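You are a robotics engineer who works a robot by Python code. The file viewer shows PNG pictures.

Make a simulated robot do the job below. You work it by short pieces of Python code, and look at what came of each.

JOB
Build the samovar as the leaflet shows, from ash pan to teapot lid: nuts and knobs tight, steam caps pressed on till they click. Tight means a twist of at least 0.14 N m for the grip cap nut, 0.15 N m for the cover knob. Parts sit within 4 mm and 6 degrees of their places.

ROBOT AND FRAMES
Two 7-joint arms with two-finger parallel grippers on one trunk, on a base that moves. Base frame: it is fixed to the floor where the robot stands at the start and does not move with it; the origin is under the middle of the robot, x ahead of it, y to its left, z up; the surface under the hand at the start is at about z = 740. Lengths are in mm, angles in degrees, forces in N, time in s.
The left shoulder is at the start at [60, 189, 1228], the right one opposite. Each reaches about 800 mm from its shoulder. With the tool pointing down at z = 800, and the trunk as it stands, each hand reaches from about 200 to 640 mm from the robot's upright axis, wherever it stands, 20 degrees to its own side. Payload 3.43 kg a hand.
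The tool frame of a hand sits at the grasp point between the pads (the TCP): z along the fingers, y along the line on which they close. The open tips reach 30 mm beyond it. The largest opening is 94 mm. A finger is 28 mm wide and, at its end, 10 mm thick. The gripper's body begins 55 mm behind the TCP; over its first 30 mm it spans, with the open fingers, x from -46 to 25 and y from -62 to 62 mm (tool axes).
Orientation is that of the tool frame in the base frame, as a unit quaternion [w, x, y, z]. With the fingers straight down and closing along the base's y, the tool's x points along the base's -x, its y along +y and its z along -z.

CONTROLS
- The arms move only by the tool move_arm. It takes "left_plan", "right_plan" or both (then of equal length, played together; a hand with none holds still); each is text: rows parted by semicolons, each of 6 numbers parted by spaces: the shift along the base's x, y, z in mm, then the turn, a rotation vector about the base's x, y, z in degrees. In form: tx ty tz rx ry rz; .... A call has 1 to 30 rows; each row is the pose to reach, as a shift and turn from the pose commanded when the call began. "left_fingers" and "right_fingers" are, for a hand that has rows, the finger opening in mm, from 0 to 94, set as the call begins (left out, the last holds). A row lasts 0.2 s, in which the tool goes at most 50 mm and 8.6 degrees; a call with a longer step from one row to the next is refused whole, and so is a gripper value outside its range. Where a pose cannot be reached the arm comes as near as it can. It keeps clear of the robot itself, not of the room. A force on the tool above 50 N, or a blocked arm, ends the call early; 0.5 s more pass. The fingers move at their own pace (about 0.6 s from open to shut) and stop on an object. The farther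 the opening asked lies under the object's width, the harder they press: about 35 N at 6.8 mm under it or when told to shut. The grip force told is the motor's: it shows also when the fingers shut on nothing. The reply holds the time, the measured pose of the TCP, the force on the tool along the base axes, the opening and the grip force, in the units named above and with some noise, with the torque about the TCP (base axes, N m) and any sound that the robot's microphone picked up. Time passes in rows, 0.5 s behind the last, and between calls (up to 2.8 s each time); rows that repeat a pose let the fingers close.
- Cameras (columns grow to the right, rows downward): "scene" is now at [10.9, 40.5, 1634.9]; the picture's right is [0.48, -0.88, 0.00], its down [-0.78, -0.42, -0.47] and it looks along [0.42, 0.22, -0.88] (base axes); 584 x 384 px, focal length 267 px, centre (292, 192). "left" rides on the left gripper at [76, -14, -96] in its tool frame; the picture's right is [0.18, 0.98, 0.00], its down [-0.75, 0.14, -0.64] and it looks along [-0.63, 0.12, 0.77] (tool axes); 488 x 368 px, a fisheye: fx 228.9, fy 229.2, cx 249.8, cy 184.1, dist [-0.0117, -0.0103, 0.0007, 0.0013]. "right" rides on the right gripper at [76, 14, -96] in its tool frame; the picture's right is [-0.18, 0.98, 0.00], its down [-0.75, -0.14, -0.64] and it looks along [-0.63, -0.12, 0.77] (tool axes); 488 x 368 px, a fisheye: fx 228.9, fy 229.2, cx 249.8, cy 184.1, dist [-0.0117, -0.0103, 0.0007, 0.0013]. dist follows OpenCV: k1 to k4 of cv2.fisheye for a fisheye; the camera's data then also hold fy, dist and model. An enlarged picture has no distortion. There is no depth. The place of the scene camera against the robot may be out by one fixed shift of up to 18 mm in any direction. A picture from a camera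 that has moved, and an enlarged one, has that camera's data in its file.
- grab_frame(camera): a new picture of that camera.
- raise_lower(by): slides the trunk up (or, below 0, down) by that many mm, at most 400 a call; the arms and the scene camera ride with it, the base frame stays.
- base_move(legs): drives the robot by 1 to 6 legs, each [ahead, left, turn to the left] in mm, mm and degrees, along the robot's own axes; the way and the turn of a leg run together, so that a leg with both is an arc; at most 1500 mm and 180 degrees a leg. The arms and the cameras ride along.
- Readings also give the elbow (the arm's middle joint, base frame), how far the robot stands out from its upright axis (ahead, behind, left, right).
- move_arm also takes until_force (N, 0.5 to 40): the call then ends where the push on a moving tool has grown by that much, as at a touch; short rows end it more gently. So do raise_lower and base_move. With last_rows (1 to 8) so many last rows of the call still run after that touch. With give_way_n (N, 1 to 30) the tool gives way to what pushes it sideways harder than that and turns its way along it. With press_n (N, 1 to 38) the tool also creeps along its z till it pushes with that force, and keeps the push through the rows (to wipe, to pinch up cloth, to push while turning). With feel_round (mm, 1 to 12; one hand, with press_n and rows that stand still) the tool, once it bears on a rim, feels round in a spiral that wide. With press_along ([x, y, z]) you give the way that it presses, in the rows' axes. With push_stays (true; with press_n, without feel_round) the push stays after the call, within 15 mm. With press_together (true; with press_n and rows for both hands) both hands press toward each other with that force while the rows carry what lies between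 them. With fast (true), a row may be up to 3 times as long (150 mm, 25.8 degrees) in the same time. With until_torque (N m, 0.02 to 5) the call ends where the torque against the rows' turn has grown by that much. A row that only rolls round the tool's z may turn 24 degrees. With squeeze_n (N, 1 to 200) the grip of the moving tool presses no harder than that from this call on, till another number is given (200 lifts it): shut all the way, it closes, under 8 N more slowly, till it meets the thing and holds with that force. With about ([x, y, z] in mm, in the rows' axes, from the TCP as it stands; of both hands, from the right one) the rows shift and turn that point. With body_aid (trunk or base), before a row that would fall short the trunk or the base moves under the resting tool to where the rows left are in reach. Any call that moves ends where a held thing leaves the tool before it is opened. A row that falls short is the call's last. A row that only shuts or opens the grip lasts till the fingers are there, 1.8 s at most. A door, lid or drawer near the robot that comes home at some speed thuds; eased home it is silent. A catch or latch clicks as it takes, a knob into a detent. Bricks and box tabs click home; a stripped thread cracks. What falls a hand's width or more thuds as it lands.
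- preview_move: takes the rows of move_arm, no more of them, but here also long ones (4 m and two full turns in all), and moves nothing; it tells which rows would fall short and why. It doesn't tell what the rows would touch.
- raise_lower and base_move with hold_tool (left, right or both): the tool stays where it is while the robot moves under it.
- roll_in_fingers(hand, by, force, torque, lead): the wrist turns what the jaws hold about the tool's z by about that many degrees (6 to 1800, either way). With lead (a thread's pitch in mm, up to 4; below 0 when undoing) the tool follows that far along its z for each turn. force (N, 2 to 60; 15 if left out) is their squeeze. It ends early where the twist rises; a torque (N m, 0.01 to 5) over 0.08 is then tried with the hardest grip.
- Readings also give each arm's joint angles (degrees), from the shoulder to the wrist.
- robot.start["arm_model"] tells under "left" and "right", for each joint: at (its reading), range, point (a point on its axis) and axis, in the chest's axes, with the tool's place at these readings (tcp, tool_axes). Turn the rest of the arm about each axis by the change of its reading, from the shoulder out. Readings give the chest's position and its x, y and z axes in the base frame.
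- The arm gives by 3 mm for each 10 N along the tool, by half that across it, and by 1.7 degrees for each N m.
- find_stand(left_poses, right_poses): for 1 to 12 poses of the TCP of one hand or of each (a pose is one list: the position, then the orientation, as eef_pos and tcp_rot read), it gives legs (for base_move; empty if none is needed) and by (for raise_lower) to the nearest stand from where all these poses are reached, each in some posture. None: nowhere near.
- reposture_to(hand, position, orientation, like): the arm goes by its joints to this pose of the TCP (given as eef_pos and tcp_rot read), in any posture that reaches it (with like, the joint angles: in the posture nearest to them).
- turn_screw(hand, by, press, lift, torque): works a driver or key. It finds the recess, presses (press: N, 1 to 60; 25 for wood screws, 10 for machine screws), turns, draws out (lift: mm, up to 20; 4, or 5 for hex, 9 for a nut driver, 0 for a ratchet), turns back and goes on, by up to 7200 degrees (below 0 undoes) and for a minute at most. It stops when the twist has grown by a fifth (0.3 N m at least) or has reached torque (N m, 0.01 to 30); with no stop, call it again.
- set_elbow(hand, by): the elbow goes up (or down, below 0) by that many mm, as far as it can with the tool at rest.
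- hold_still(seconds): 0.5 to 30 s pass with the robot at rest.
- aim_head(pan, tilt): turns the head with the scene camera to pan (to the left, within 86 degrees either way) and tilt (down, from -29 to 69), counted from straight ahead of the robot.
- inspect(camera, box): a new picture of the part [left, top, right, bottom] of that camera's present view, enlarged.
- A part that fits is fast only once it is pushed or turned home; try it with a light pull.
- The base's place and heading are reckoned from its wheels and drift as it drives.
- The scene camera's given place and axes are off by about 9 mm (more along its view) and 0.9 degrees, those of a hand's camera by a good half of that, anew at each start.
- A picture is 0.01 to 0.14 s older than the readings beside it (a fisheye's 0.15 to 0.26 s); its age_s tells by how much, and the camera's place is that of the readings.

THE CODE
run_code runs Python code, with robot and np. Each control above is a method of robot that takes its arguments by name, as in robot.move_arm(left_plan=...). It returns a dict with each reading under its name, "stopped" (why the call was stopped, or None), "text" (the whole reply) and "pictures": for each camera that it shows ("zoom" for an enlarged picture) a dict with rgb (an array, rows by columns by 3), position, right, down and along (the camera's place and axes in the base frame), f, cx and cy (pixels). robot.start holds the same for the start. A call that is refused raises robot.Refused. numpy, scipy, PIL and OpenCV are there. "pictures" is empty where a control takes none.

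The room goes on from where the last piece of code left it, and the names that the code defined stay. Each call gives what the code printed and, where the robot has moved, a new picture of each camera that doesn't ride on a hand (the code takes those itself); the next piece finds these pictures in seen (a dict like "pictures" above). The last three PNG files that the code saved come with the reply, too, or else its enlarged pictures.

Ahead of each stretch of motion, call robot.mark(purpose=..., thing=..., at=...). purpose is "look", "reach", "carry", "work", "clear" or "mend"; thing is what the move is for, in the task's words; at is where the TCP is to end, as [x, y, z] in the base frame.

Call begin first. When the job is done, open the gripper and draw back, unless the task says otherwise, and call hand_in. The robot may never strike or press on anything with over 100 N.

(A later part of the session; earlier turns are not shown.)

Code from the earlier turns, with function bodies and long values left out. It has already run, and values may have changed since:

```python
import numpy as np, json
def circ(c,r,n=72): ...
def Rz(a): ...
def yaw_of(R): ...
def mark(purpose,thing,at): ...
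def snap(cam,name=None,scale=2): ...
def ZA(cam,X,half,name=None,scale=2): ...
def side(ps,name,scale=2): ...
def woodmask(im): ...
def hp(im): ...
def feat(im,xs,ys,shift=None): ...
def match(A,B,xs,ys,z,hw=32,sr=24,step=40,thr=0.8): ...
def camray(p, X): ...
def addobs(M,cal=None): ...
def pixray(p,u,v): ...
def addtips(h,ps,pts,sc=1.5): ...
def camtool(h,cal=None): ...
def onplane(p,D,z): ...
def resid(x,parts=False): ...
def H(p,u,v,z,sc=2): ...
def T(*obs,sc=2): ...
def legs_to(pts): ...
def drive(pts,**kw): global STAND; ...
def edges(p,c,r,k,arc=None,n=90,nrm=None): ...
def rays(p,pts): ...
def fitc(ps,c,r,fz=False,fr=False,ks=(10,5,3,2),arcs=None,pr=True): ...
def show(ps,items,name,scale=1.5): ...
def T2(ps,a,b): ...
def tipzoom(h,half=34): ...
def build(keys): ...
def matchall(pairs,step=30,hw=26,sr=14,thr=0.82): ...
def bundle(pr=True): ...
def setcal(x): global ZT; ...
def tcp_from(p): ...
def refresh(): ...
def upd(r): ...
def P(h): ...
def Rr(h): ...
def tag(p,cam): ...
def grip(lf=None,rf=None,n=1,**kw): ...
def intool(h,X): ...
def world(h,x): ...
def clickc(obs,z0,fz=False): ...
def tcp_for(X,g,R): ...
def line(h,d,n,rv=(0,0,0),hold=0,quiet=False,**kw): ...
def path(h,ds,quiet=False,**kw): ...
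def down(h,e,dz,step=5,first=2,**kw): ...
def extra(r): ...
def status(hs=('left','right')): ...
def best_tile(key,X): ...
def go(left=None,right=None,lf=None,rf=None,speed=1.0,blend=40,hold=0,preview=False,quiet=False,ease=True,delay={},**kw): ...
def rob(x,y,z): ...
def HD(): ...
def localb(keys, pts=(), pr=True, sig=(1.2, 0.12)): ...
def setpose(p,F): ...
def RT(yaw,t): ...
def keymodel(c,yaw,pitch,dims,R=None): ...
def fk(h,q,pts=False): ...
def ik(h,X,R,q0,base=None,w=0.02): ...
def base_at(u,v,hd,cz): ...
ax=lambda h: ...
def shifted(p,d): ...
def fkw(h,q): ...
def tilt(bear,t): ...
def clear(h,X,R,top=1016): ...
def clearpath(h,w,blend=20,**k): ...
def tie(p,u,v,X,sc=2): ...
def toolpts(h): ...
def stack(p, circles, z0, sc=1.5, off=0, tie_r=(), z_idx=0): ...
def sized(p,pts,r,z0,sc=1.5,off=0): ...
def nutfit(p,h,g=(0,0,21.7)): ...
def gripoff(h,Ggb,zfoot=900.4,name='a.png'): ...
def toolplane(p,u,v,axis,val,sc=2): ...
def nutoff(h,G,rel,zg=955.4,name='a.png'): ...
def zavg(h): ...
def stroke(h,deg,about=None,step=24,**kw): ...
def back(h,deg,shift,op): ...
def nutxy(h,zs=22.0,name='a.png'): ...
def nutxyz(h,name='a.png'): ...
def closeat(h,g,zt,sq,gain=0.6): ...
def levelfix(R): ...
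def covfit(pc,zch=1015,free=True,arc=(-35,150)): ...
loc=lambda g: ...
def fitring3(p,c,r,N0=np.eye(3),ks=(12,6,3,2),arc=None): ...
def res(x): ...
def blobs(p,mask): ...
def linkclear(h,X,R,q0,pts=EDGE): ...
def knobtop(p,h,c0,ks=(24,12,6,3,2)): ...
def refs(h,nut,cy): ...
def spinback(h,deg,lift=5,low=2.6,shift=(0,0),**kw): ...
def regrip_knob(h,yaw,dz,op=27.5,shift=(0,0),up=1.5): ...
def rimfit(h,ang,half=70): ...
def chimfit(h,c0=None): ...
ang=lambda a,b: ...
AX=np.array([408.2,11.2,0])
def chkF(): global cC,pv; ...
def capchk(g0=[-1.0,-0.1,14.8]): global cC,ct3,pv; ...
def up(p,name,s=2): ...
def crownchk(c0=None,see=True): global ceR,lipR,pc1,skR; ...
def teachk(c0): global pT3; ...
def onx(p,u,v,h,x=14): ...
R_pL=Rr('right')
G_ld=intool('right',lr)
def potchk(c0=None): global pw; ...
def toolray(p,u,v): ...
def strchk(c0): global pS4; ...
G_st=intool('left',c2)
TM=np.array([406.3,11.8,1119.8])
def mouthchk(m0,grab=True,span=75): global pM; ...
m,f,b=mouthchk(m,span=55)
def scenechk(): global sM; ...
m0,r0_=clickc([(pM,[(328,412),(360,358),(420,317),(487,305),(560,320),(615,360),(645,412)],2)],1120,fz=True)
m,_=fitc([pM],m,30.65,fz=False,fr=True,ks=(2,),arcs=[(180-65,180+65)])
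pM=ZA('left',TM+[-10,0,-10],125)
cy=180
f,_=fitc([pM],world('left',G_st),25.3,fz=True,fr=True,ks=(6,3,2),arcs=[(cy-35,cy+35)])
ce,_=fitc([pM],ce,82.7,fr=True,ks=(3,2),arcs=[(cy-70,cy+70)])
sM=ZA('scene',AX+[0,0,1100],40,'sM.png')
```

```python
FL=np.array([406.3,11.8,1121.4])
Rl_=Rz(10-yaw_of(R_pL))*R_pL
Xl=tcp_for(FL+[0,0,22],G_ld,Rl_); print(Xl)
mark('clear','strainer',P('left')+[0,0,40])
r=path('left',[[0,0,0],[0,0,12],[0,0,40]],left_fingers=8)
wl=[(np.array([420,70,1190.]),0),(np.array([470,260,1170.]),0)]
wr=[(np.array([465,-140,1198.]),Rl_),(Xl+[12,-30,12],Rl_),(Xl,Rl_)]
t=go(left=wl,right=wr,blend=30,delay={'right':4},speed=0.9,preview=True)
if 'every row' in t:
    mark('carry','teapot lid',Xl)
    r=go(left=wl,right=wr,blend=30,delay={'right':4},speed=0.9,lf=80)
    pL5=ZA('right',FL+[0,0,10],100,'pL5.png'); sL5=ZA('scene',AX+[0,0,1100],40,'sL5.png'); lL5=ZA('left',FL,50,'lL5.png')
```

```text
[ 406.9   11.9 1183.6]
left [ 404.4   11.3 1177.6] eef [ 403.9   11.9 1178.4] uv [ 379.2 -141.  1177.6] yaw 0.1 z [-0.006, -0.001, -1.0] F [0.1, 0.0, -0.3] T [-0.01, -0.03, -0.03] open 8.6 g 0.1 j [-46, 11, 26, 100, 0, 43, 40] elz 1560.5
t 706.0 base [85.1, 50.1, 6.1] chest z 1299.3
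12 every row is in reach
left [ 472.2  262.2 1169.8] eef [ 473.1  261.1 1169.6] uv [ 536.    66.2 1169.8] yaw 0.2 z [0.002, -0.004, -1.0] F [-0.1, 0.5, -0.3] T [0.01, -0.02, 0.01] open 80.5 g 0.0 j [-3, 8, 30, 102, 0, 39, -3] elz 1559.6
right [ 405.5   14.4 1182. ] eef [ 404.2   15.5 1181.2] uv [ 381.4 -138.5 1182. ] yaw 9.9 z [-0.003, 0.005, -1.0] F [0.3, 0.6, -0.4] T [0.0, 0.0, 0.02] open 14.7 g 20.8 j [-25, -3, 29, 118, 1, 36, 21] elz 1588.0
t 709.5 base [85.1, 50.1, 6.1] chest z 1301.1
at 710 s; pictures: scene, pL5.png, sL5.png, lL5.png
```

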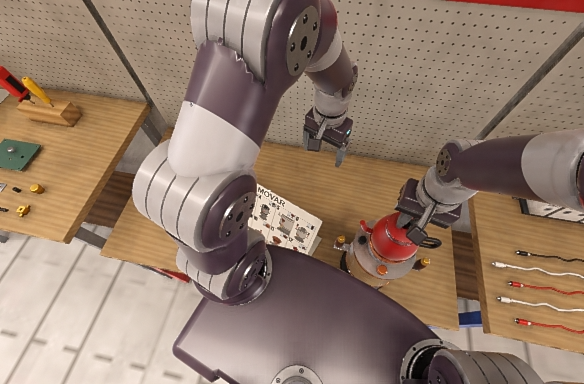

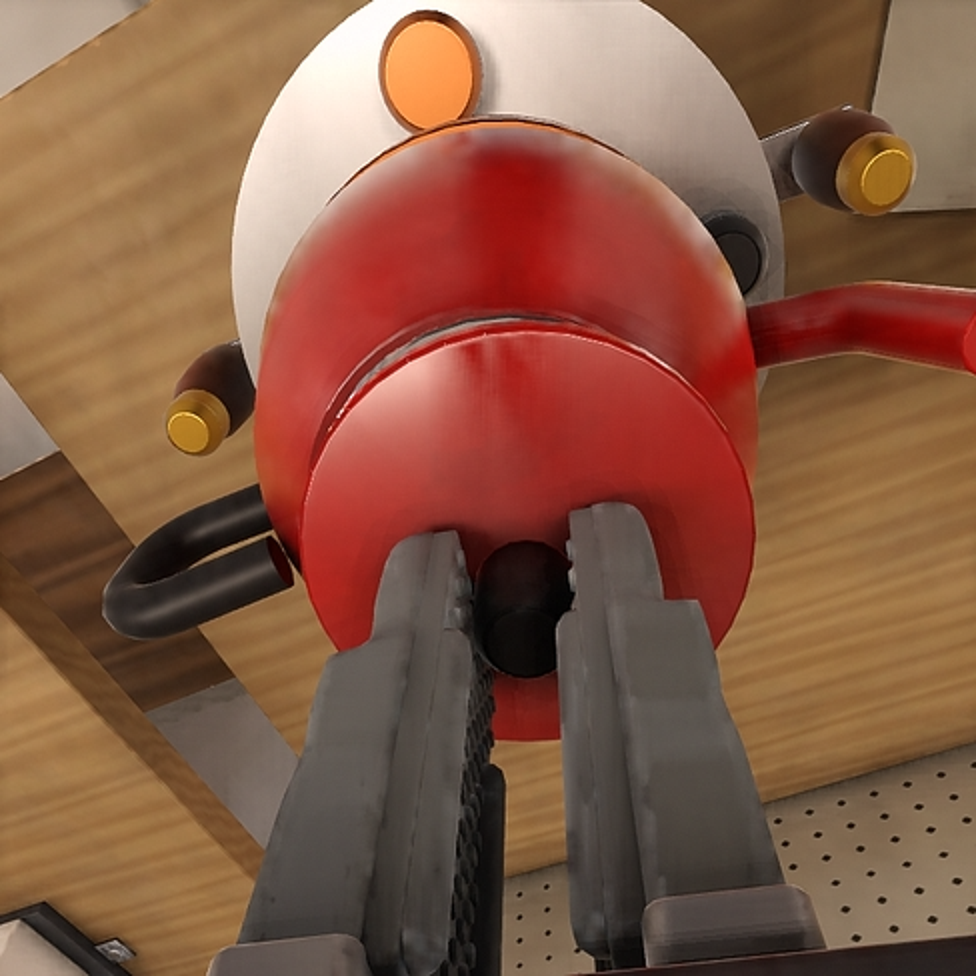

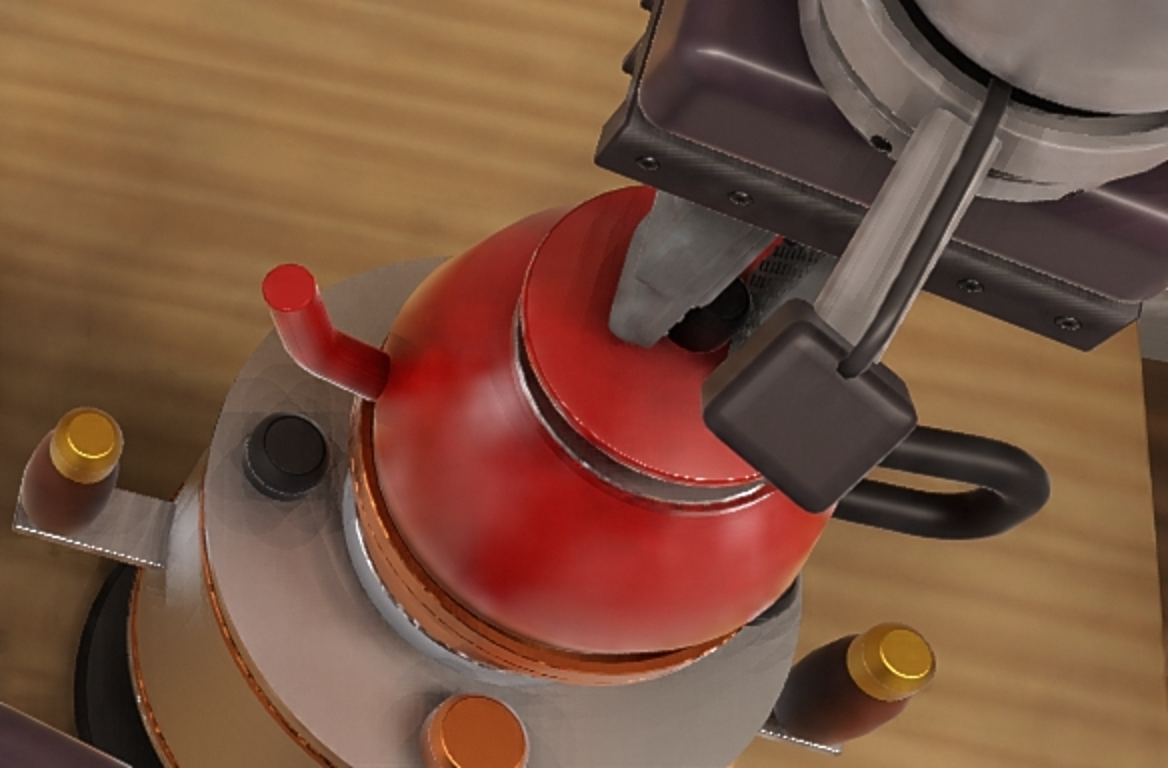

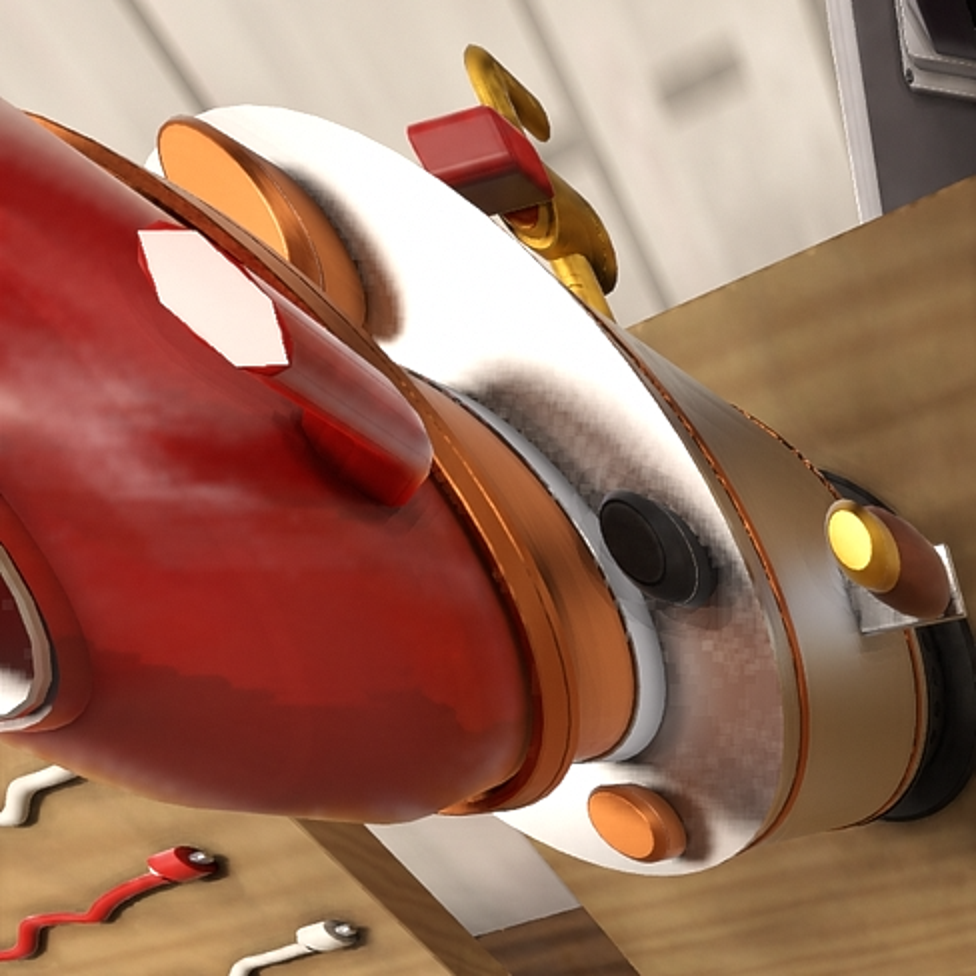

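```python
def lidchk(c0=None):
    global pL5,sL5
    pL5=ZA('right',FL+[-10,0,-10],120); cy=yaw_of(Rr('right'))+180
    c0=AX+[-1.5,0,983] if c0 is None else c0
    ce,_=fitc([pL5],c0,82.7,fz=True,fr=True,ks=(14,6,3),arcs=[(cy-70,cy+70)],pr=False)
    ce,_=fitc([pL5],ce,82.7,fr=True,ks=(3,2),arcs=[(cy-80,cy+80)])
    l0=world('right',G_ld)
    l,_=fitc([pL5],l0,36,fz=True,fr=True,ks=(3,2),arcs=[(cy-100,cy+100)])
    fl=ce+[-0.5,0.4,138.3]
    print('hand e',(fl-l).round(2),'lid in tool',intool('right',l))
    show([pL5],[circ(ce,82.7,150),circ(l,36,90),circ(fl,34.7,90)],'o.png',2)
    sL5=ZA('scene',AX+[0,0,1125],32)
    cs,_=fitc([sL5],FL,34.7,fz=True,fr=True,ks=(3,2),arcs=[(115,215)])
    ls,_=fitc([sL5],FL+(l-fl),36,fz=True,fr=True,ks=(4,2),arcs=[(30,200)])
    print('scene e',(cs-ls).round(2))
    show([sL5],[circ(cs,34.7,90),circ(ls,36,90)],'o2.png',2)
    return ce,l,fl
ce,l,fl=lidchk()
```

```text
circle [406.83, 9.88, 984.36] r 82.70 n 90 inl 0.99 med 0.03
circle [405.06, 14.34, 1141.74] r 36.00 n 90 inl 0.70 med 0.11
hand e [  1.3  -4.  -19.1] lid in tool [ 0.4 -0.2 40.2]
circle [406.06, 11.9, 1121.4] r 34.70 n 90 inl 0.79 med 0.23
circle [405.47, 14.92, 1140.48] r 36.00 n 87 inl 0.84 med 0.14
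scene e [  0.6  -3.  -19.1]
at 710 s; pictures: o.png, o2.png
```

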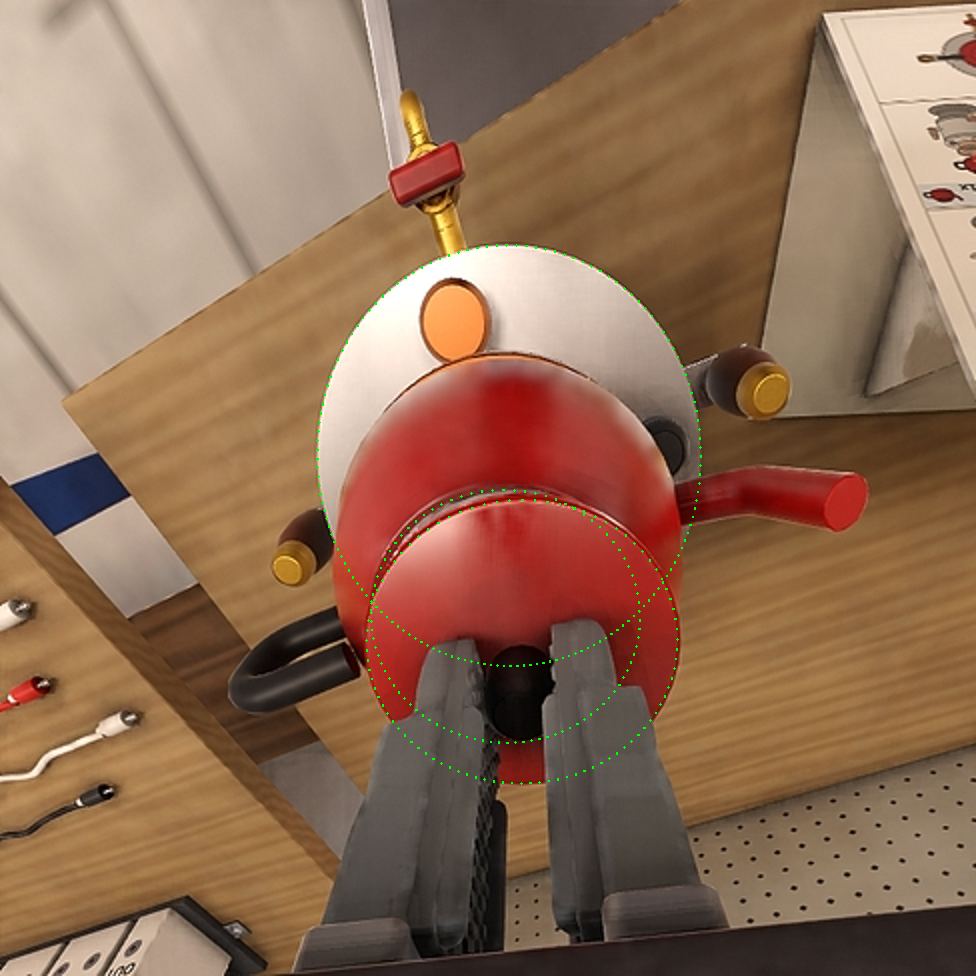

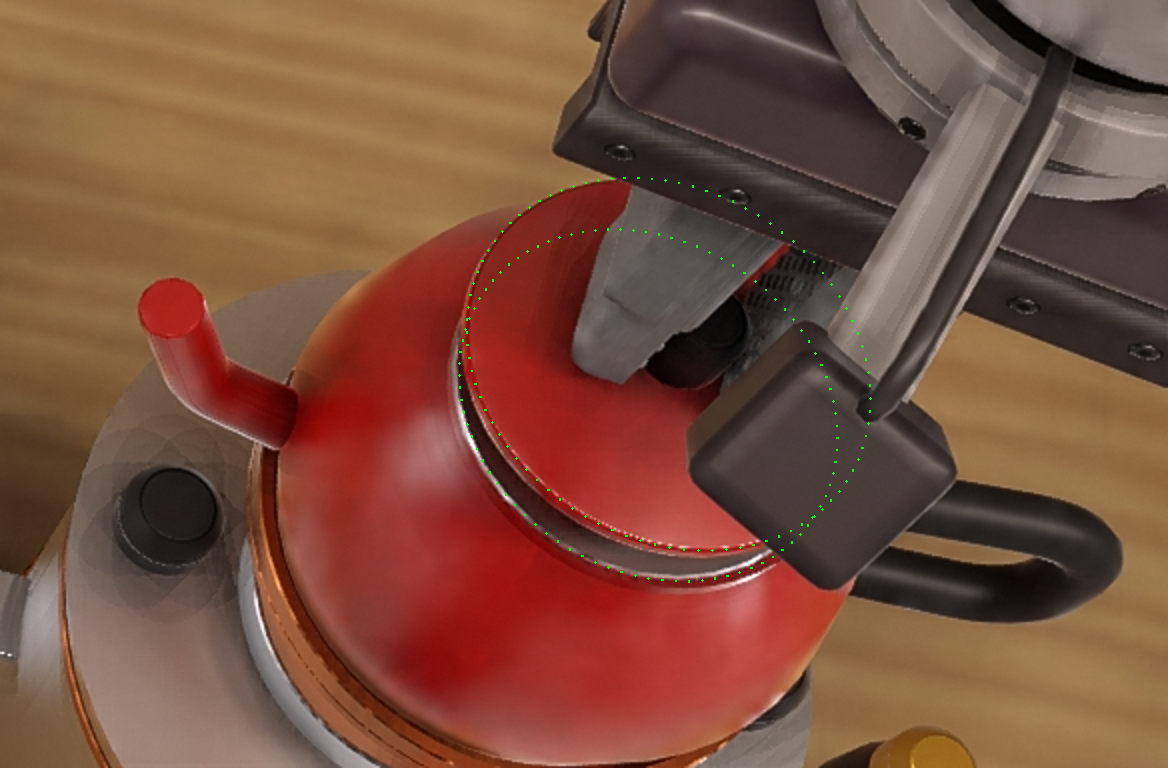

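```python
down('right',[0.9,-3.2],9.3,step=3.2,first=2)
ce,l,fl=lidchk(ce)
```

```text
right [ 408.2   11.5 1172.5] eef [ 407.3   13.3 1172.7] uv [ 382.8 -142.2 1172.5] yaw 9.9 z [-0.006, 0.003, -1.0] F [-0.1, 0.6, -1.0] T [0.0, 0.0, 0.02] open 14.7 g 20.3 j [-24, -2, 30, 118, 1, 34, 20] elz 1582.5
t 710.4 base [85.1, 50.1, 6.1] chest z 1301.1
circle [406.25, 9.86, 981.63] r 82.70 n 90 inl 1.00 med 0.04
circle [407.66, 11.35, 1132.22] r 36.00 n 85 inl 0.81 med 0.10
hand e [ -1.9  -1.1 -12.3] lid in tool [ 0.4 -0.2 40.2]
circle [405.97, 12.01, 1121.4] r 34.70 n 90 inl 0.81 med 0.24
circle [407.67, 12.09, 1133.69] r 36.00 n 86 inl 0.86 med 0.14
scene e [ -1.7  -0.1 -12.3]
at 710 s; pictures: scene, o.png, o2.png
```

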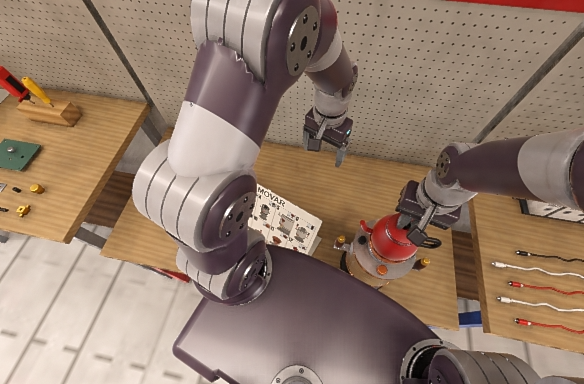

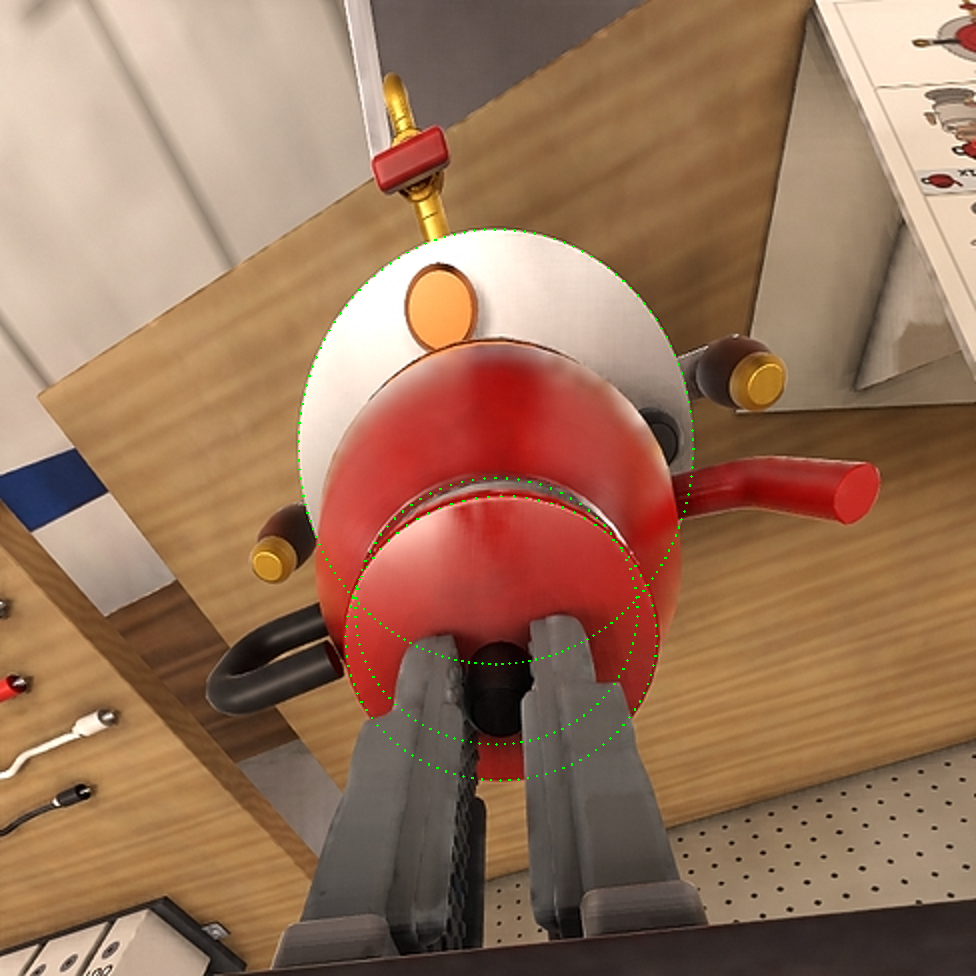

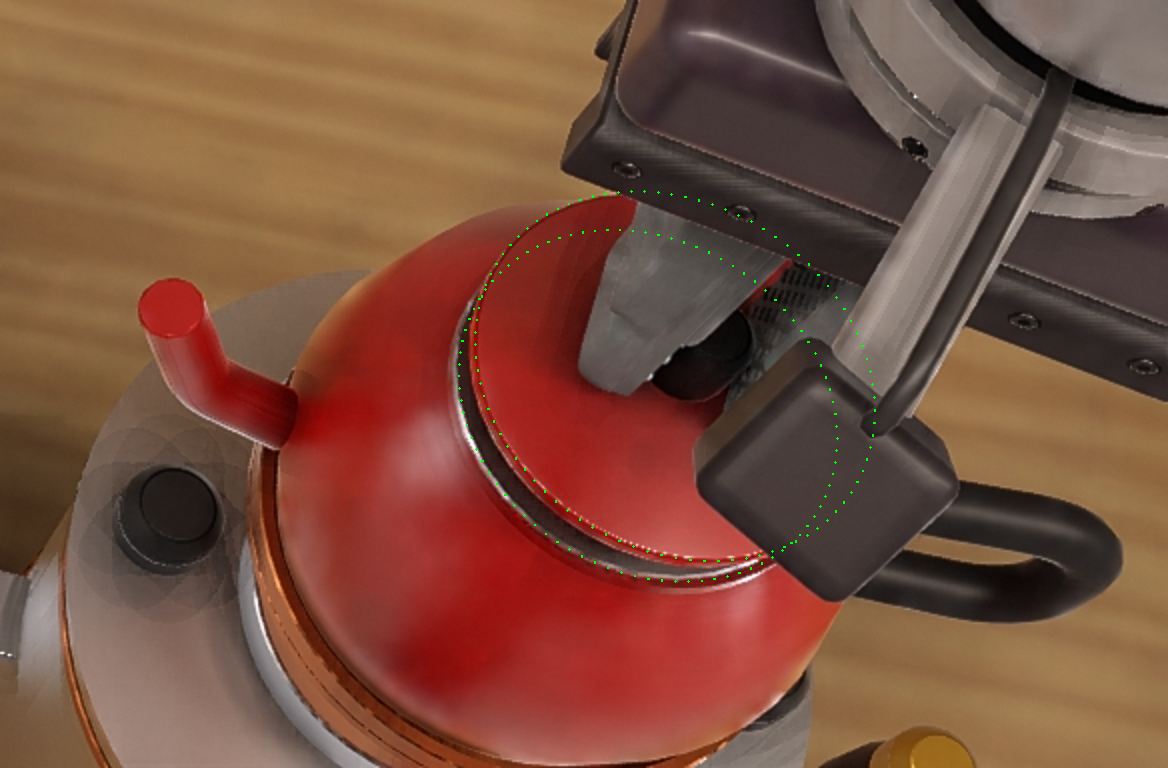

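```python
down('right',[-1.3,-0.5],3,step=3,first=1)
ce,l,fl=lidchk(ce)
```

```text
right [ 405.7   11.1 1169.9] eef [ 405.6   12.4 1169.3] uv [ 380.3 -141.7 1169.9] yaw 9.8 z [-0.005, 0.004, -1.0] F [-0.7, -0.3, -0.4] T [0.01, 0.02, 0.0] open 14.7 g 20.9 j [-24, -2, 30, 118, 1, 33, 20] elz 1583.8
t 710.9 base [85.1, 50.1, 6.1] chest z 1301.1
circle [404.82, 9.85, 981.69] r 82.70 n 90 inl 1.00 med 0.02
circle [405.16, 11.0, 1129.67] r 36.00 n 89 inl 0.73 med 0.11
hand e [-0.8 -0.7 -9.7] lid in tool [ 0.4 -0.2 40.2]
circle [405.64, 11.78, 1121.4] r 34.70 n 90 inl 0.90 med 0.16
circle [405.6, 13.06, 1131.08] r 36.00 n 75 inl 0.84 med 0.19
scene e [ 0.  -1.3 -9.7]
at 711 s; pictures: scene, o.png, o2.png
```

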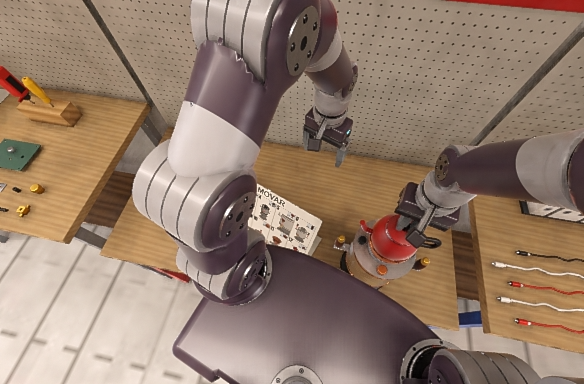

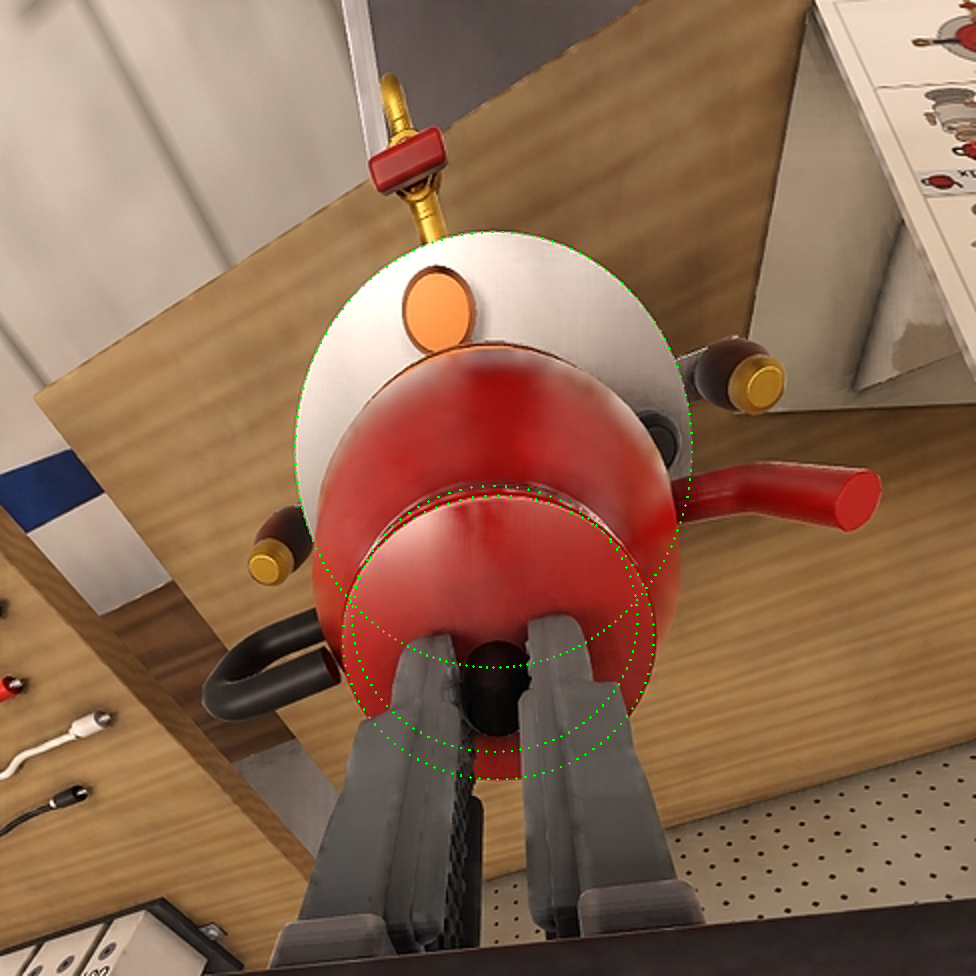

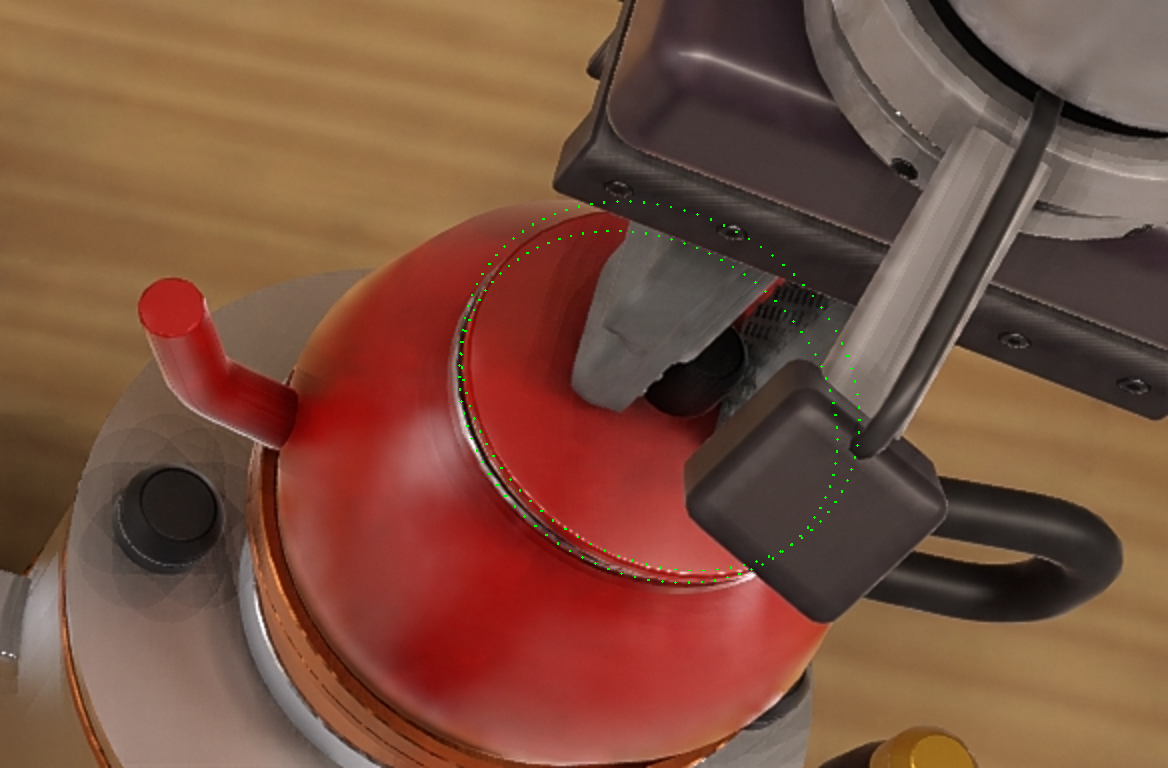

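```python
l0,r0_=clickc([(sL5,[(622,213),(560,228),(505,268),(472,350),(490,450),(545,520),(620,565),(700,577),(750,572)],2)],1131.1,fz=True)
ls,_=fitc([sL5],l0,36,fz=True,fr=True,ks=(2,2),arcs=[(30,200)])
print(np.array([406.0,11.95,1121.4])-ls)
pz=ZA('right',FL+[-28,0,3],62)
fz_,_=fitc([pz],fl,34.7,fz=True,fr=True,ks=(3,2),arcs=[(150,230)])
lz_,_=fitc([pz],l,36,fz=True,fr=True,ks=(3,2),arcs=[(130,250)])
print(fz_-lz_)
show([pz],[circ(fz_,34.7,120),circ(lz_,36,120)],'o.png',2)
show([sL5],[circ(ls,36,90)],'o2.png',2)
```

```text
click [404.07, 11.48, 1131.1, 35.41] 0.47
circle [403.72, 12.01, 1131.1] r 36.00 n 82 inl 0.72 med 0.18
[ 2.3 -0.1 -9.7]
circle [404.65, 10.2, 1119.99] r 34.70 n 90 inl 1.00 med 0.09
circle [405.08, 11.01, 1129.67] r 36.00 n 90 inl 1.00 med 0.05
[-0.4 -0.8 -9.7]
at 711 s; pictures: o.png, o2.png
```

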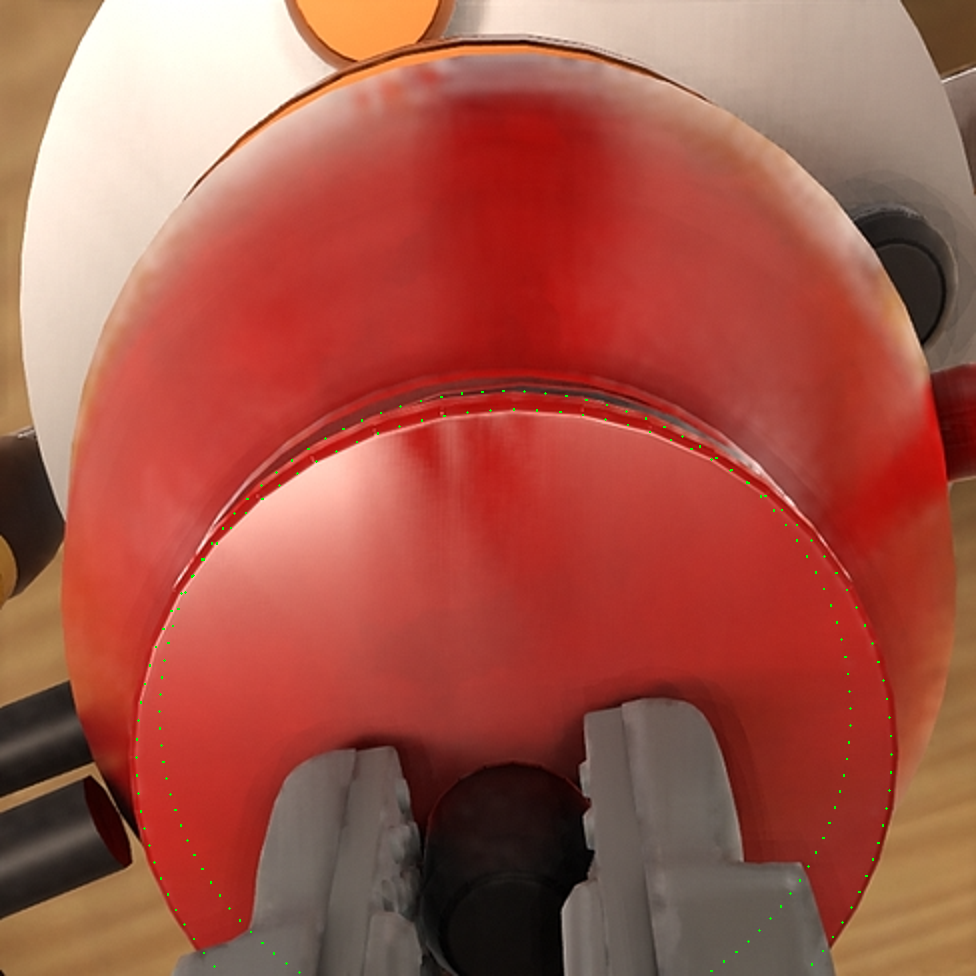

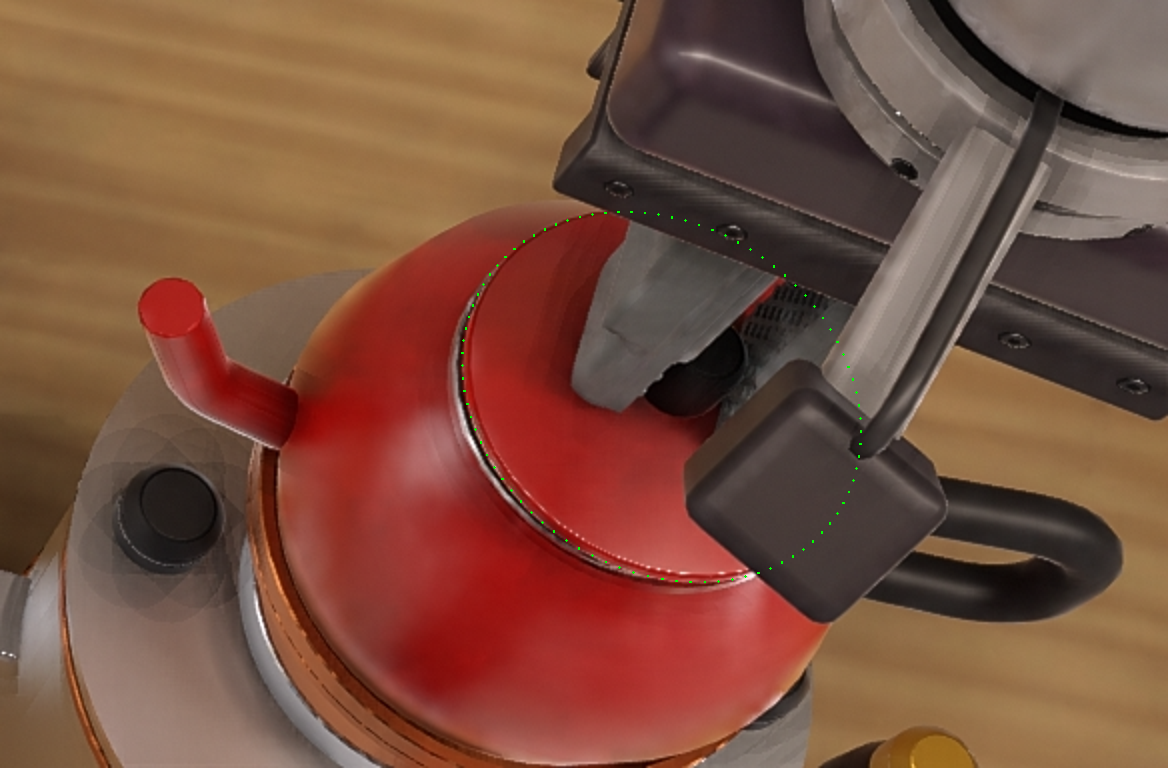

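```python
r=upd(robot.hold_still(seconds=0.5)); status(('right',))
pz=ZA('right',FL+[-28,0,3],62)
pL5=ZA('right',FL+[-10,0,-10],120); cy=190
ce,_=fitc([pL5],ce,82.7,fz=True,fr=True,ks=(8,4,3),arcs=[(cy-70,cy+70)],pr=False)
ce,_=fitc([pL5],ce,82.7,fr=True,ks=(3,2),arcs=[(cy-80,cy+80)])
fl=ce+[-0.5,0.4,138.3]
lz_,_=fitc([pz],world('right',G_ld),36,fz=True,fr=True,ks=(3,2),arcs=[(130,250)])
print('e',fl-lz_)
show([pz],[circ(fl,34.7,120),circ(lz_,36,120)],'o.png',2)
sL5=ZA('scene',AX+[0,0,1125],32)
show([sL5],[circ(np.array([406.3,11.8,1121.4]),34.7,90),circ(np.array([406.3,11.8,1121.4])+lz_-fl,36,90)],'o2.png',2)
```

```text
right [ 405.9   11.2 1170.1] eef [ 405.9   12.5 1169.5] uv [ 380.6 -141.6 1170.1] yaw 9.8 z [-0.004, 0.004, -1.0] F [-0.1, -0.2, -0.6] T [0.01, 0.01, 0.0] open 14.7 g 20.9 j [-24, -2, 30, 118, 1, 33, 20] elz 1583.8
t 711.4 base [85.1, 50.1, 6.1] chest z 1301.1
circle [405.66, 10.17, 984.05] r 82.70 n 90 inl 1.00 med 0.02
circle [405.37, 11.21, 1129.81] r 36.00 n 90 inl 1.00 med 0.05
e [-0.2 -0.6 -7.5]
at 711 s; pictures: scene, o.png, o2.png
```

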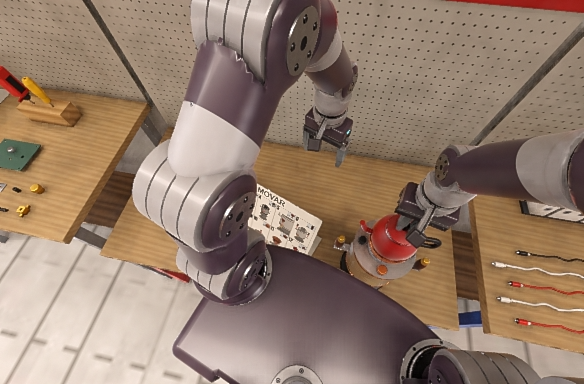

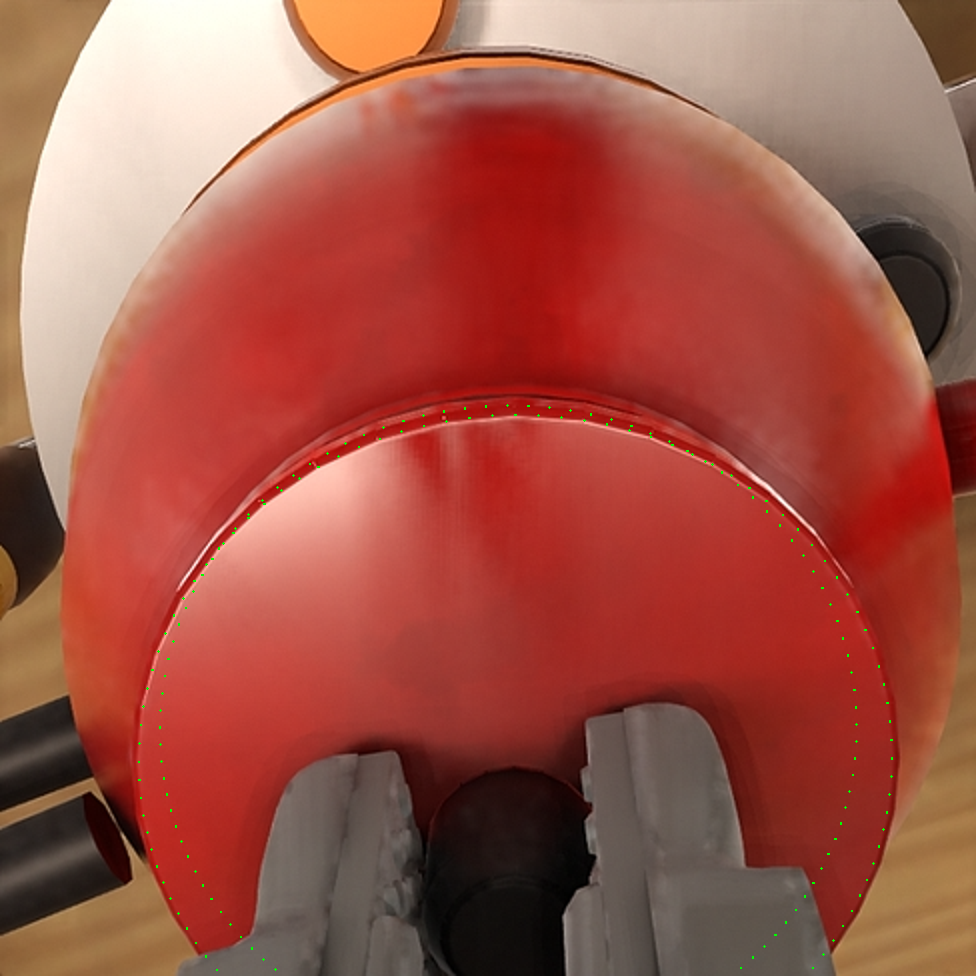

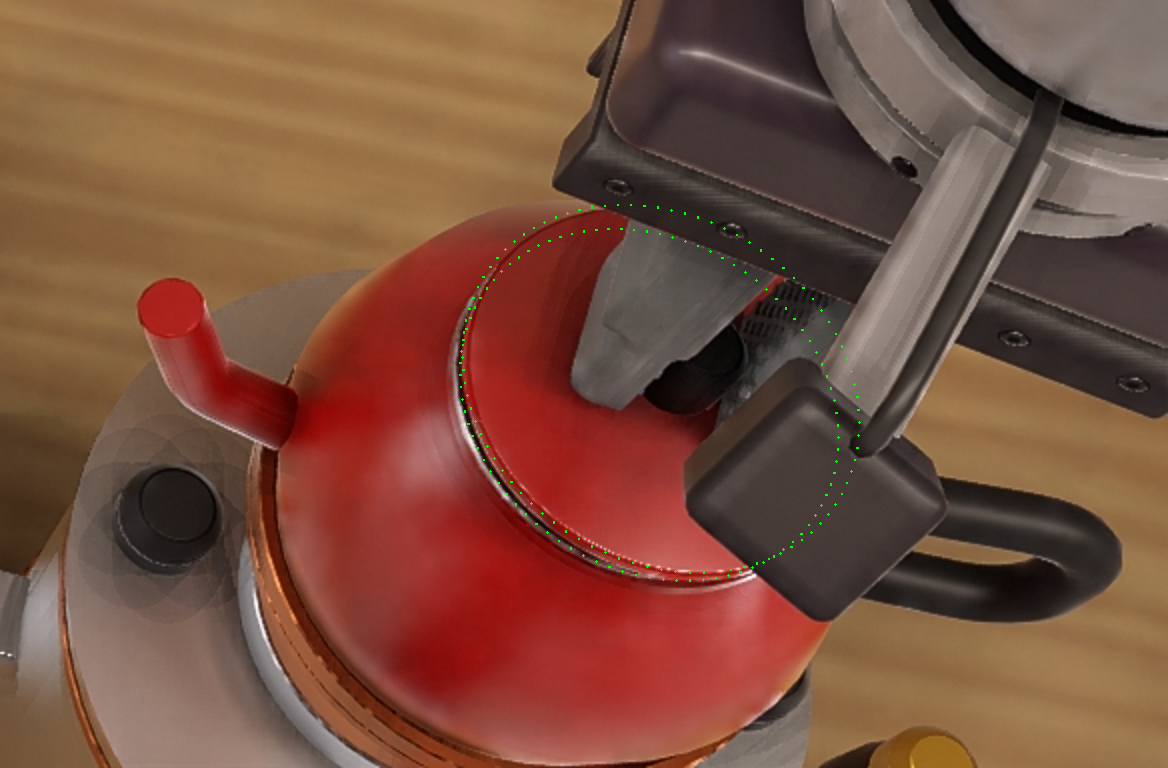

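```python
r=down('right',[0.1,-0.5],10,step=1.25,first=1,until_force=3.5)
def lid2():
    global pz,pL5,ce,sL5
    pz=ZA('right',FL+[-28,0,3],62)
    pL5=ZA('right',FL+[-10,0,-10],120); cy=190
    ce,_=fitc([pL5],ce,82.7,fz=True,fr=True,ks=(8,4,3),arcs=[(cy-70,cy+70)],pr=False)
    ce,_=fitc([pL5],ce,82.7,fr=True,ks=(3,2),arcs=[(cy-80,cy+80)])
    fl=ce+[-0.5,0.4,138.3]
    lz_,_=fitc([pz],world('right',G_ld),36,fz=True,fr=True,ks=(3,2),arcs=[(130,250)])
    print('e',fl-lz_,'in tool',intool('right',lz_))
    show([pz],[circ(lz_,36,120)],'o.png',2)
    sL5=ZA('scene',AX+[0,0,1125],32,'sL5.png')
lid2()
```

```text
>> stopped in row 8 (right hand): the force on the tool changed by as much as was asked; the commanded pose now lies on the row's line, as far along as the tool got
right [ 406.6   10.  1162.6] eef [ 407.6   10.3 1163.2] uv [ 380.8 -143.  1162.6] yaw 9.9 z [-0.006, 0.002, -1.0] F [0.7, -0.2, -0.7] T [0.01, -0.03, -0.03] open 14.7 g 20.4 j [-24, -1, 31, 118, 1, 32, 20] elz 1579.9
t 713.6 base [85.1, 50.1, 6.1] chest z 1301.0
circle [405.14, 8.85, 984.13] r 82.70 n 90 inl 1.00 med 0.00
circle [405.98, 9.89, 1122.31] r 36.00 n 90 inl 1.00 med 0.06
e [-1.3 -0.6  0.1] in tool [ 0.4 -0.2 40.2]
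at 714 s; pictures: scene, o.png, sL5.png
```

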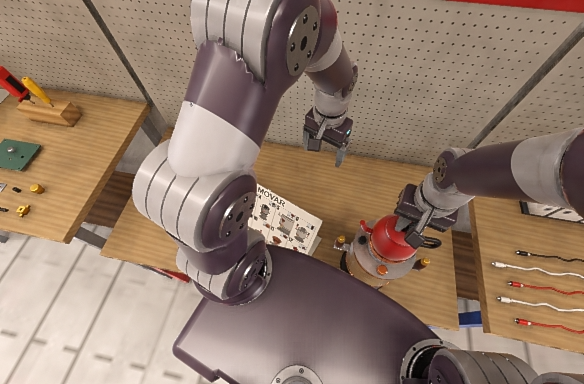

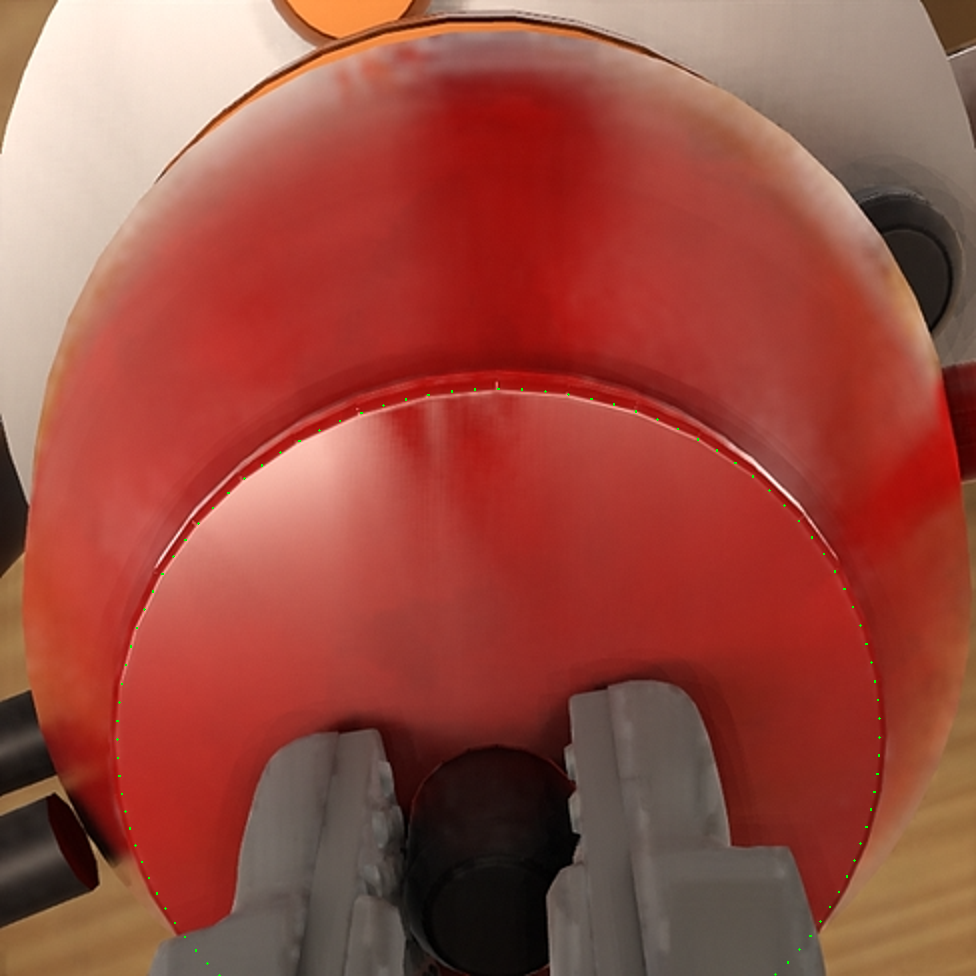

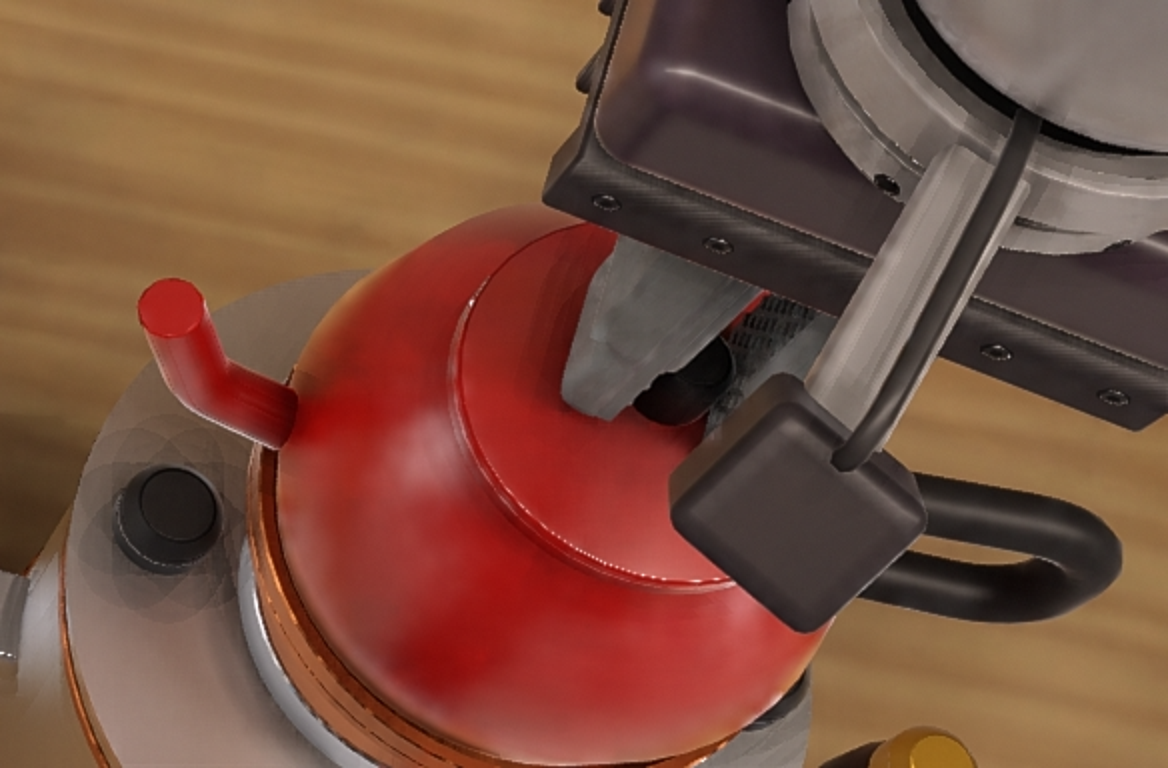

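```python
mark('clear','teapot lid',[470,-220,1200])
r=path('right',[[0,0,0],[0,0,12],[0,0,42]],right_fingers=45)
pE1=ZA('right',FL+[-10,0,-10],120)
r=go(right=[(np.array([420,-60,1220.]),8),(np.array([480,-240,1200.]),4)],blend=30,rf=80,speed=0.9)
sE=ZA('scene',AX+[0,0,1040],52,'sE.png'); sE0=snap('scene','sE0.png'); rE=snap('right'); lE=snap('left')
side([rE,lE],'hands.png',1.3) if 'side' in globals() and callable(side) else None
```

```text
right [ 407.7   13.5 1208.7] eef [ 406.    13.8 1206.9] uv [ 383.  -140.2 1208.7] yaw 9.9 z [-0.003, 0.005, -1.0] F [-0.4, 0.1, 0.4] T [-0.03, -0.02, -0.02] open 44.8 g 0.1 j [-25, -5, 26, 117, 0, 41, 20] elz 1592.6
t 715.0 base [85.1, 50.1, 6.1] chest z 1300.6
right [ 480.5 -245.1 1195.5] eef [ 478.9 -243.6 1196.5] uv [ 353.7 -407.2 1195.5] yaw 4.3 z [-0.006, 0.002, -1.0] F [0.1, 0.1, 0.4] T [0.01, -0.05, 0.0] open 79.6 g 0.2 j [26, 6, 25, 107, 0, 42, -24] elz 1583.1
t 717.1 base [85.1, 50.1, 6.0] chest z 1304.6
at 717 s; pictures: scene, sE.png, sE0.png, hands.png
```

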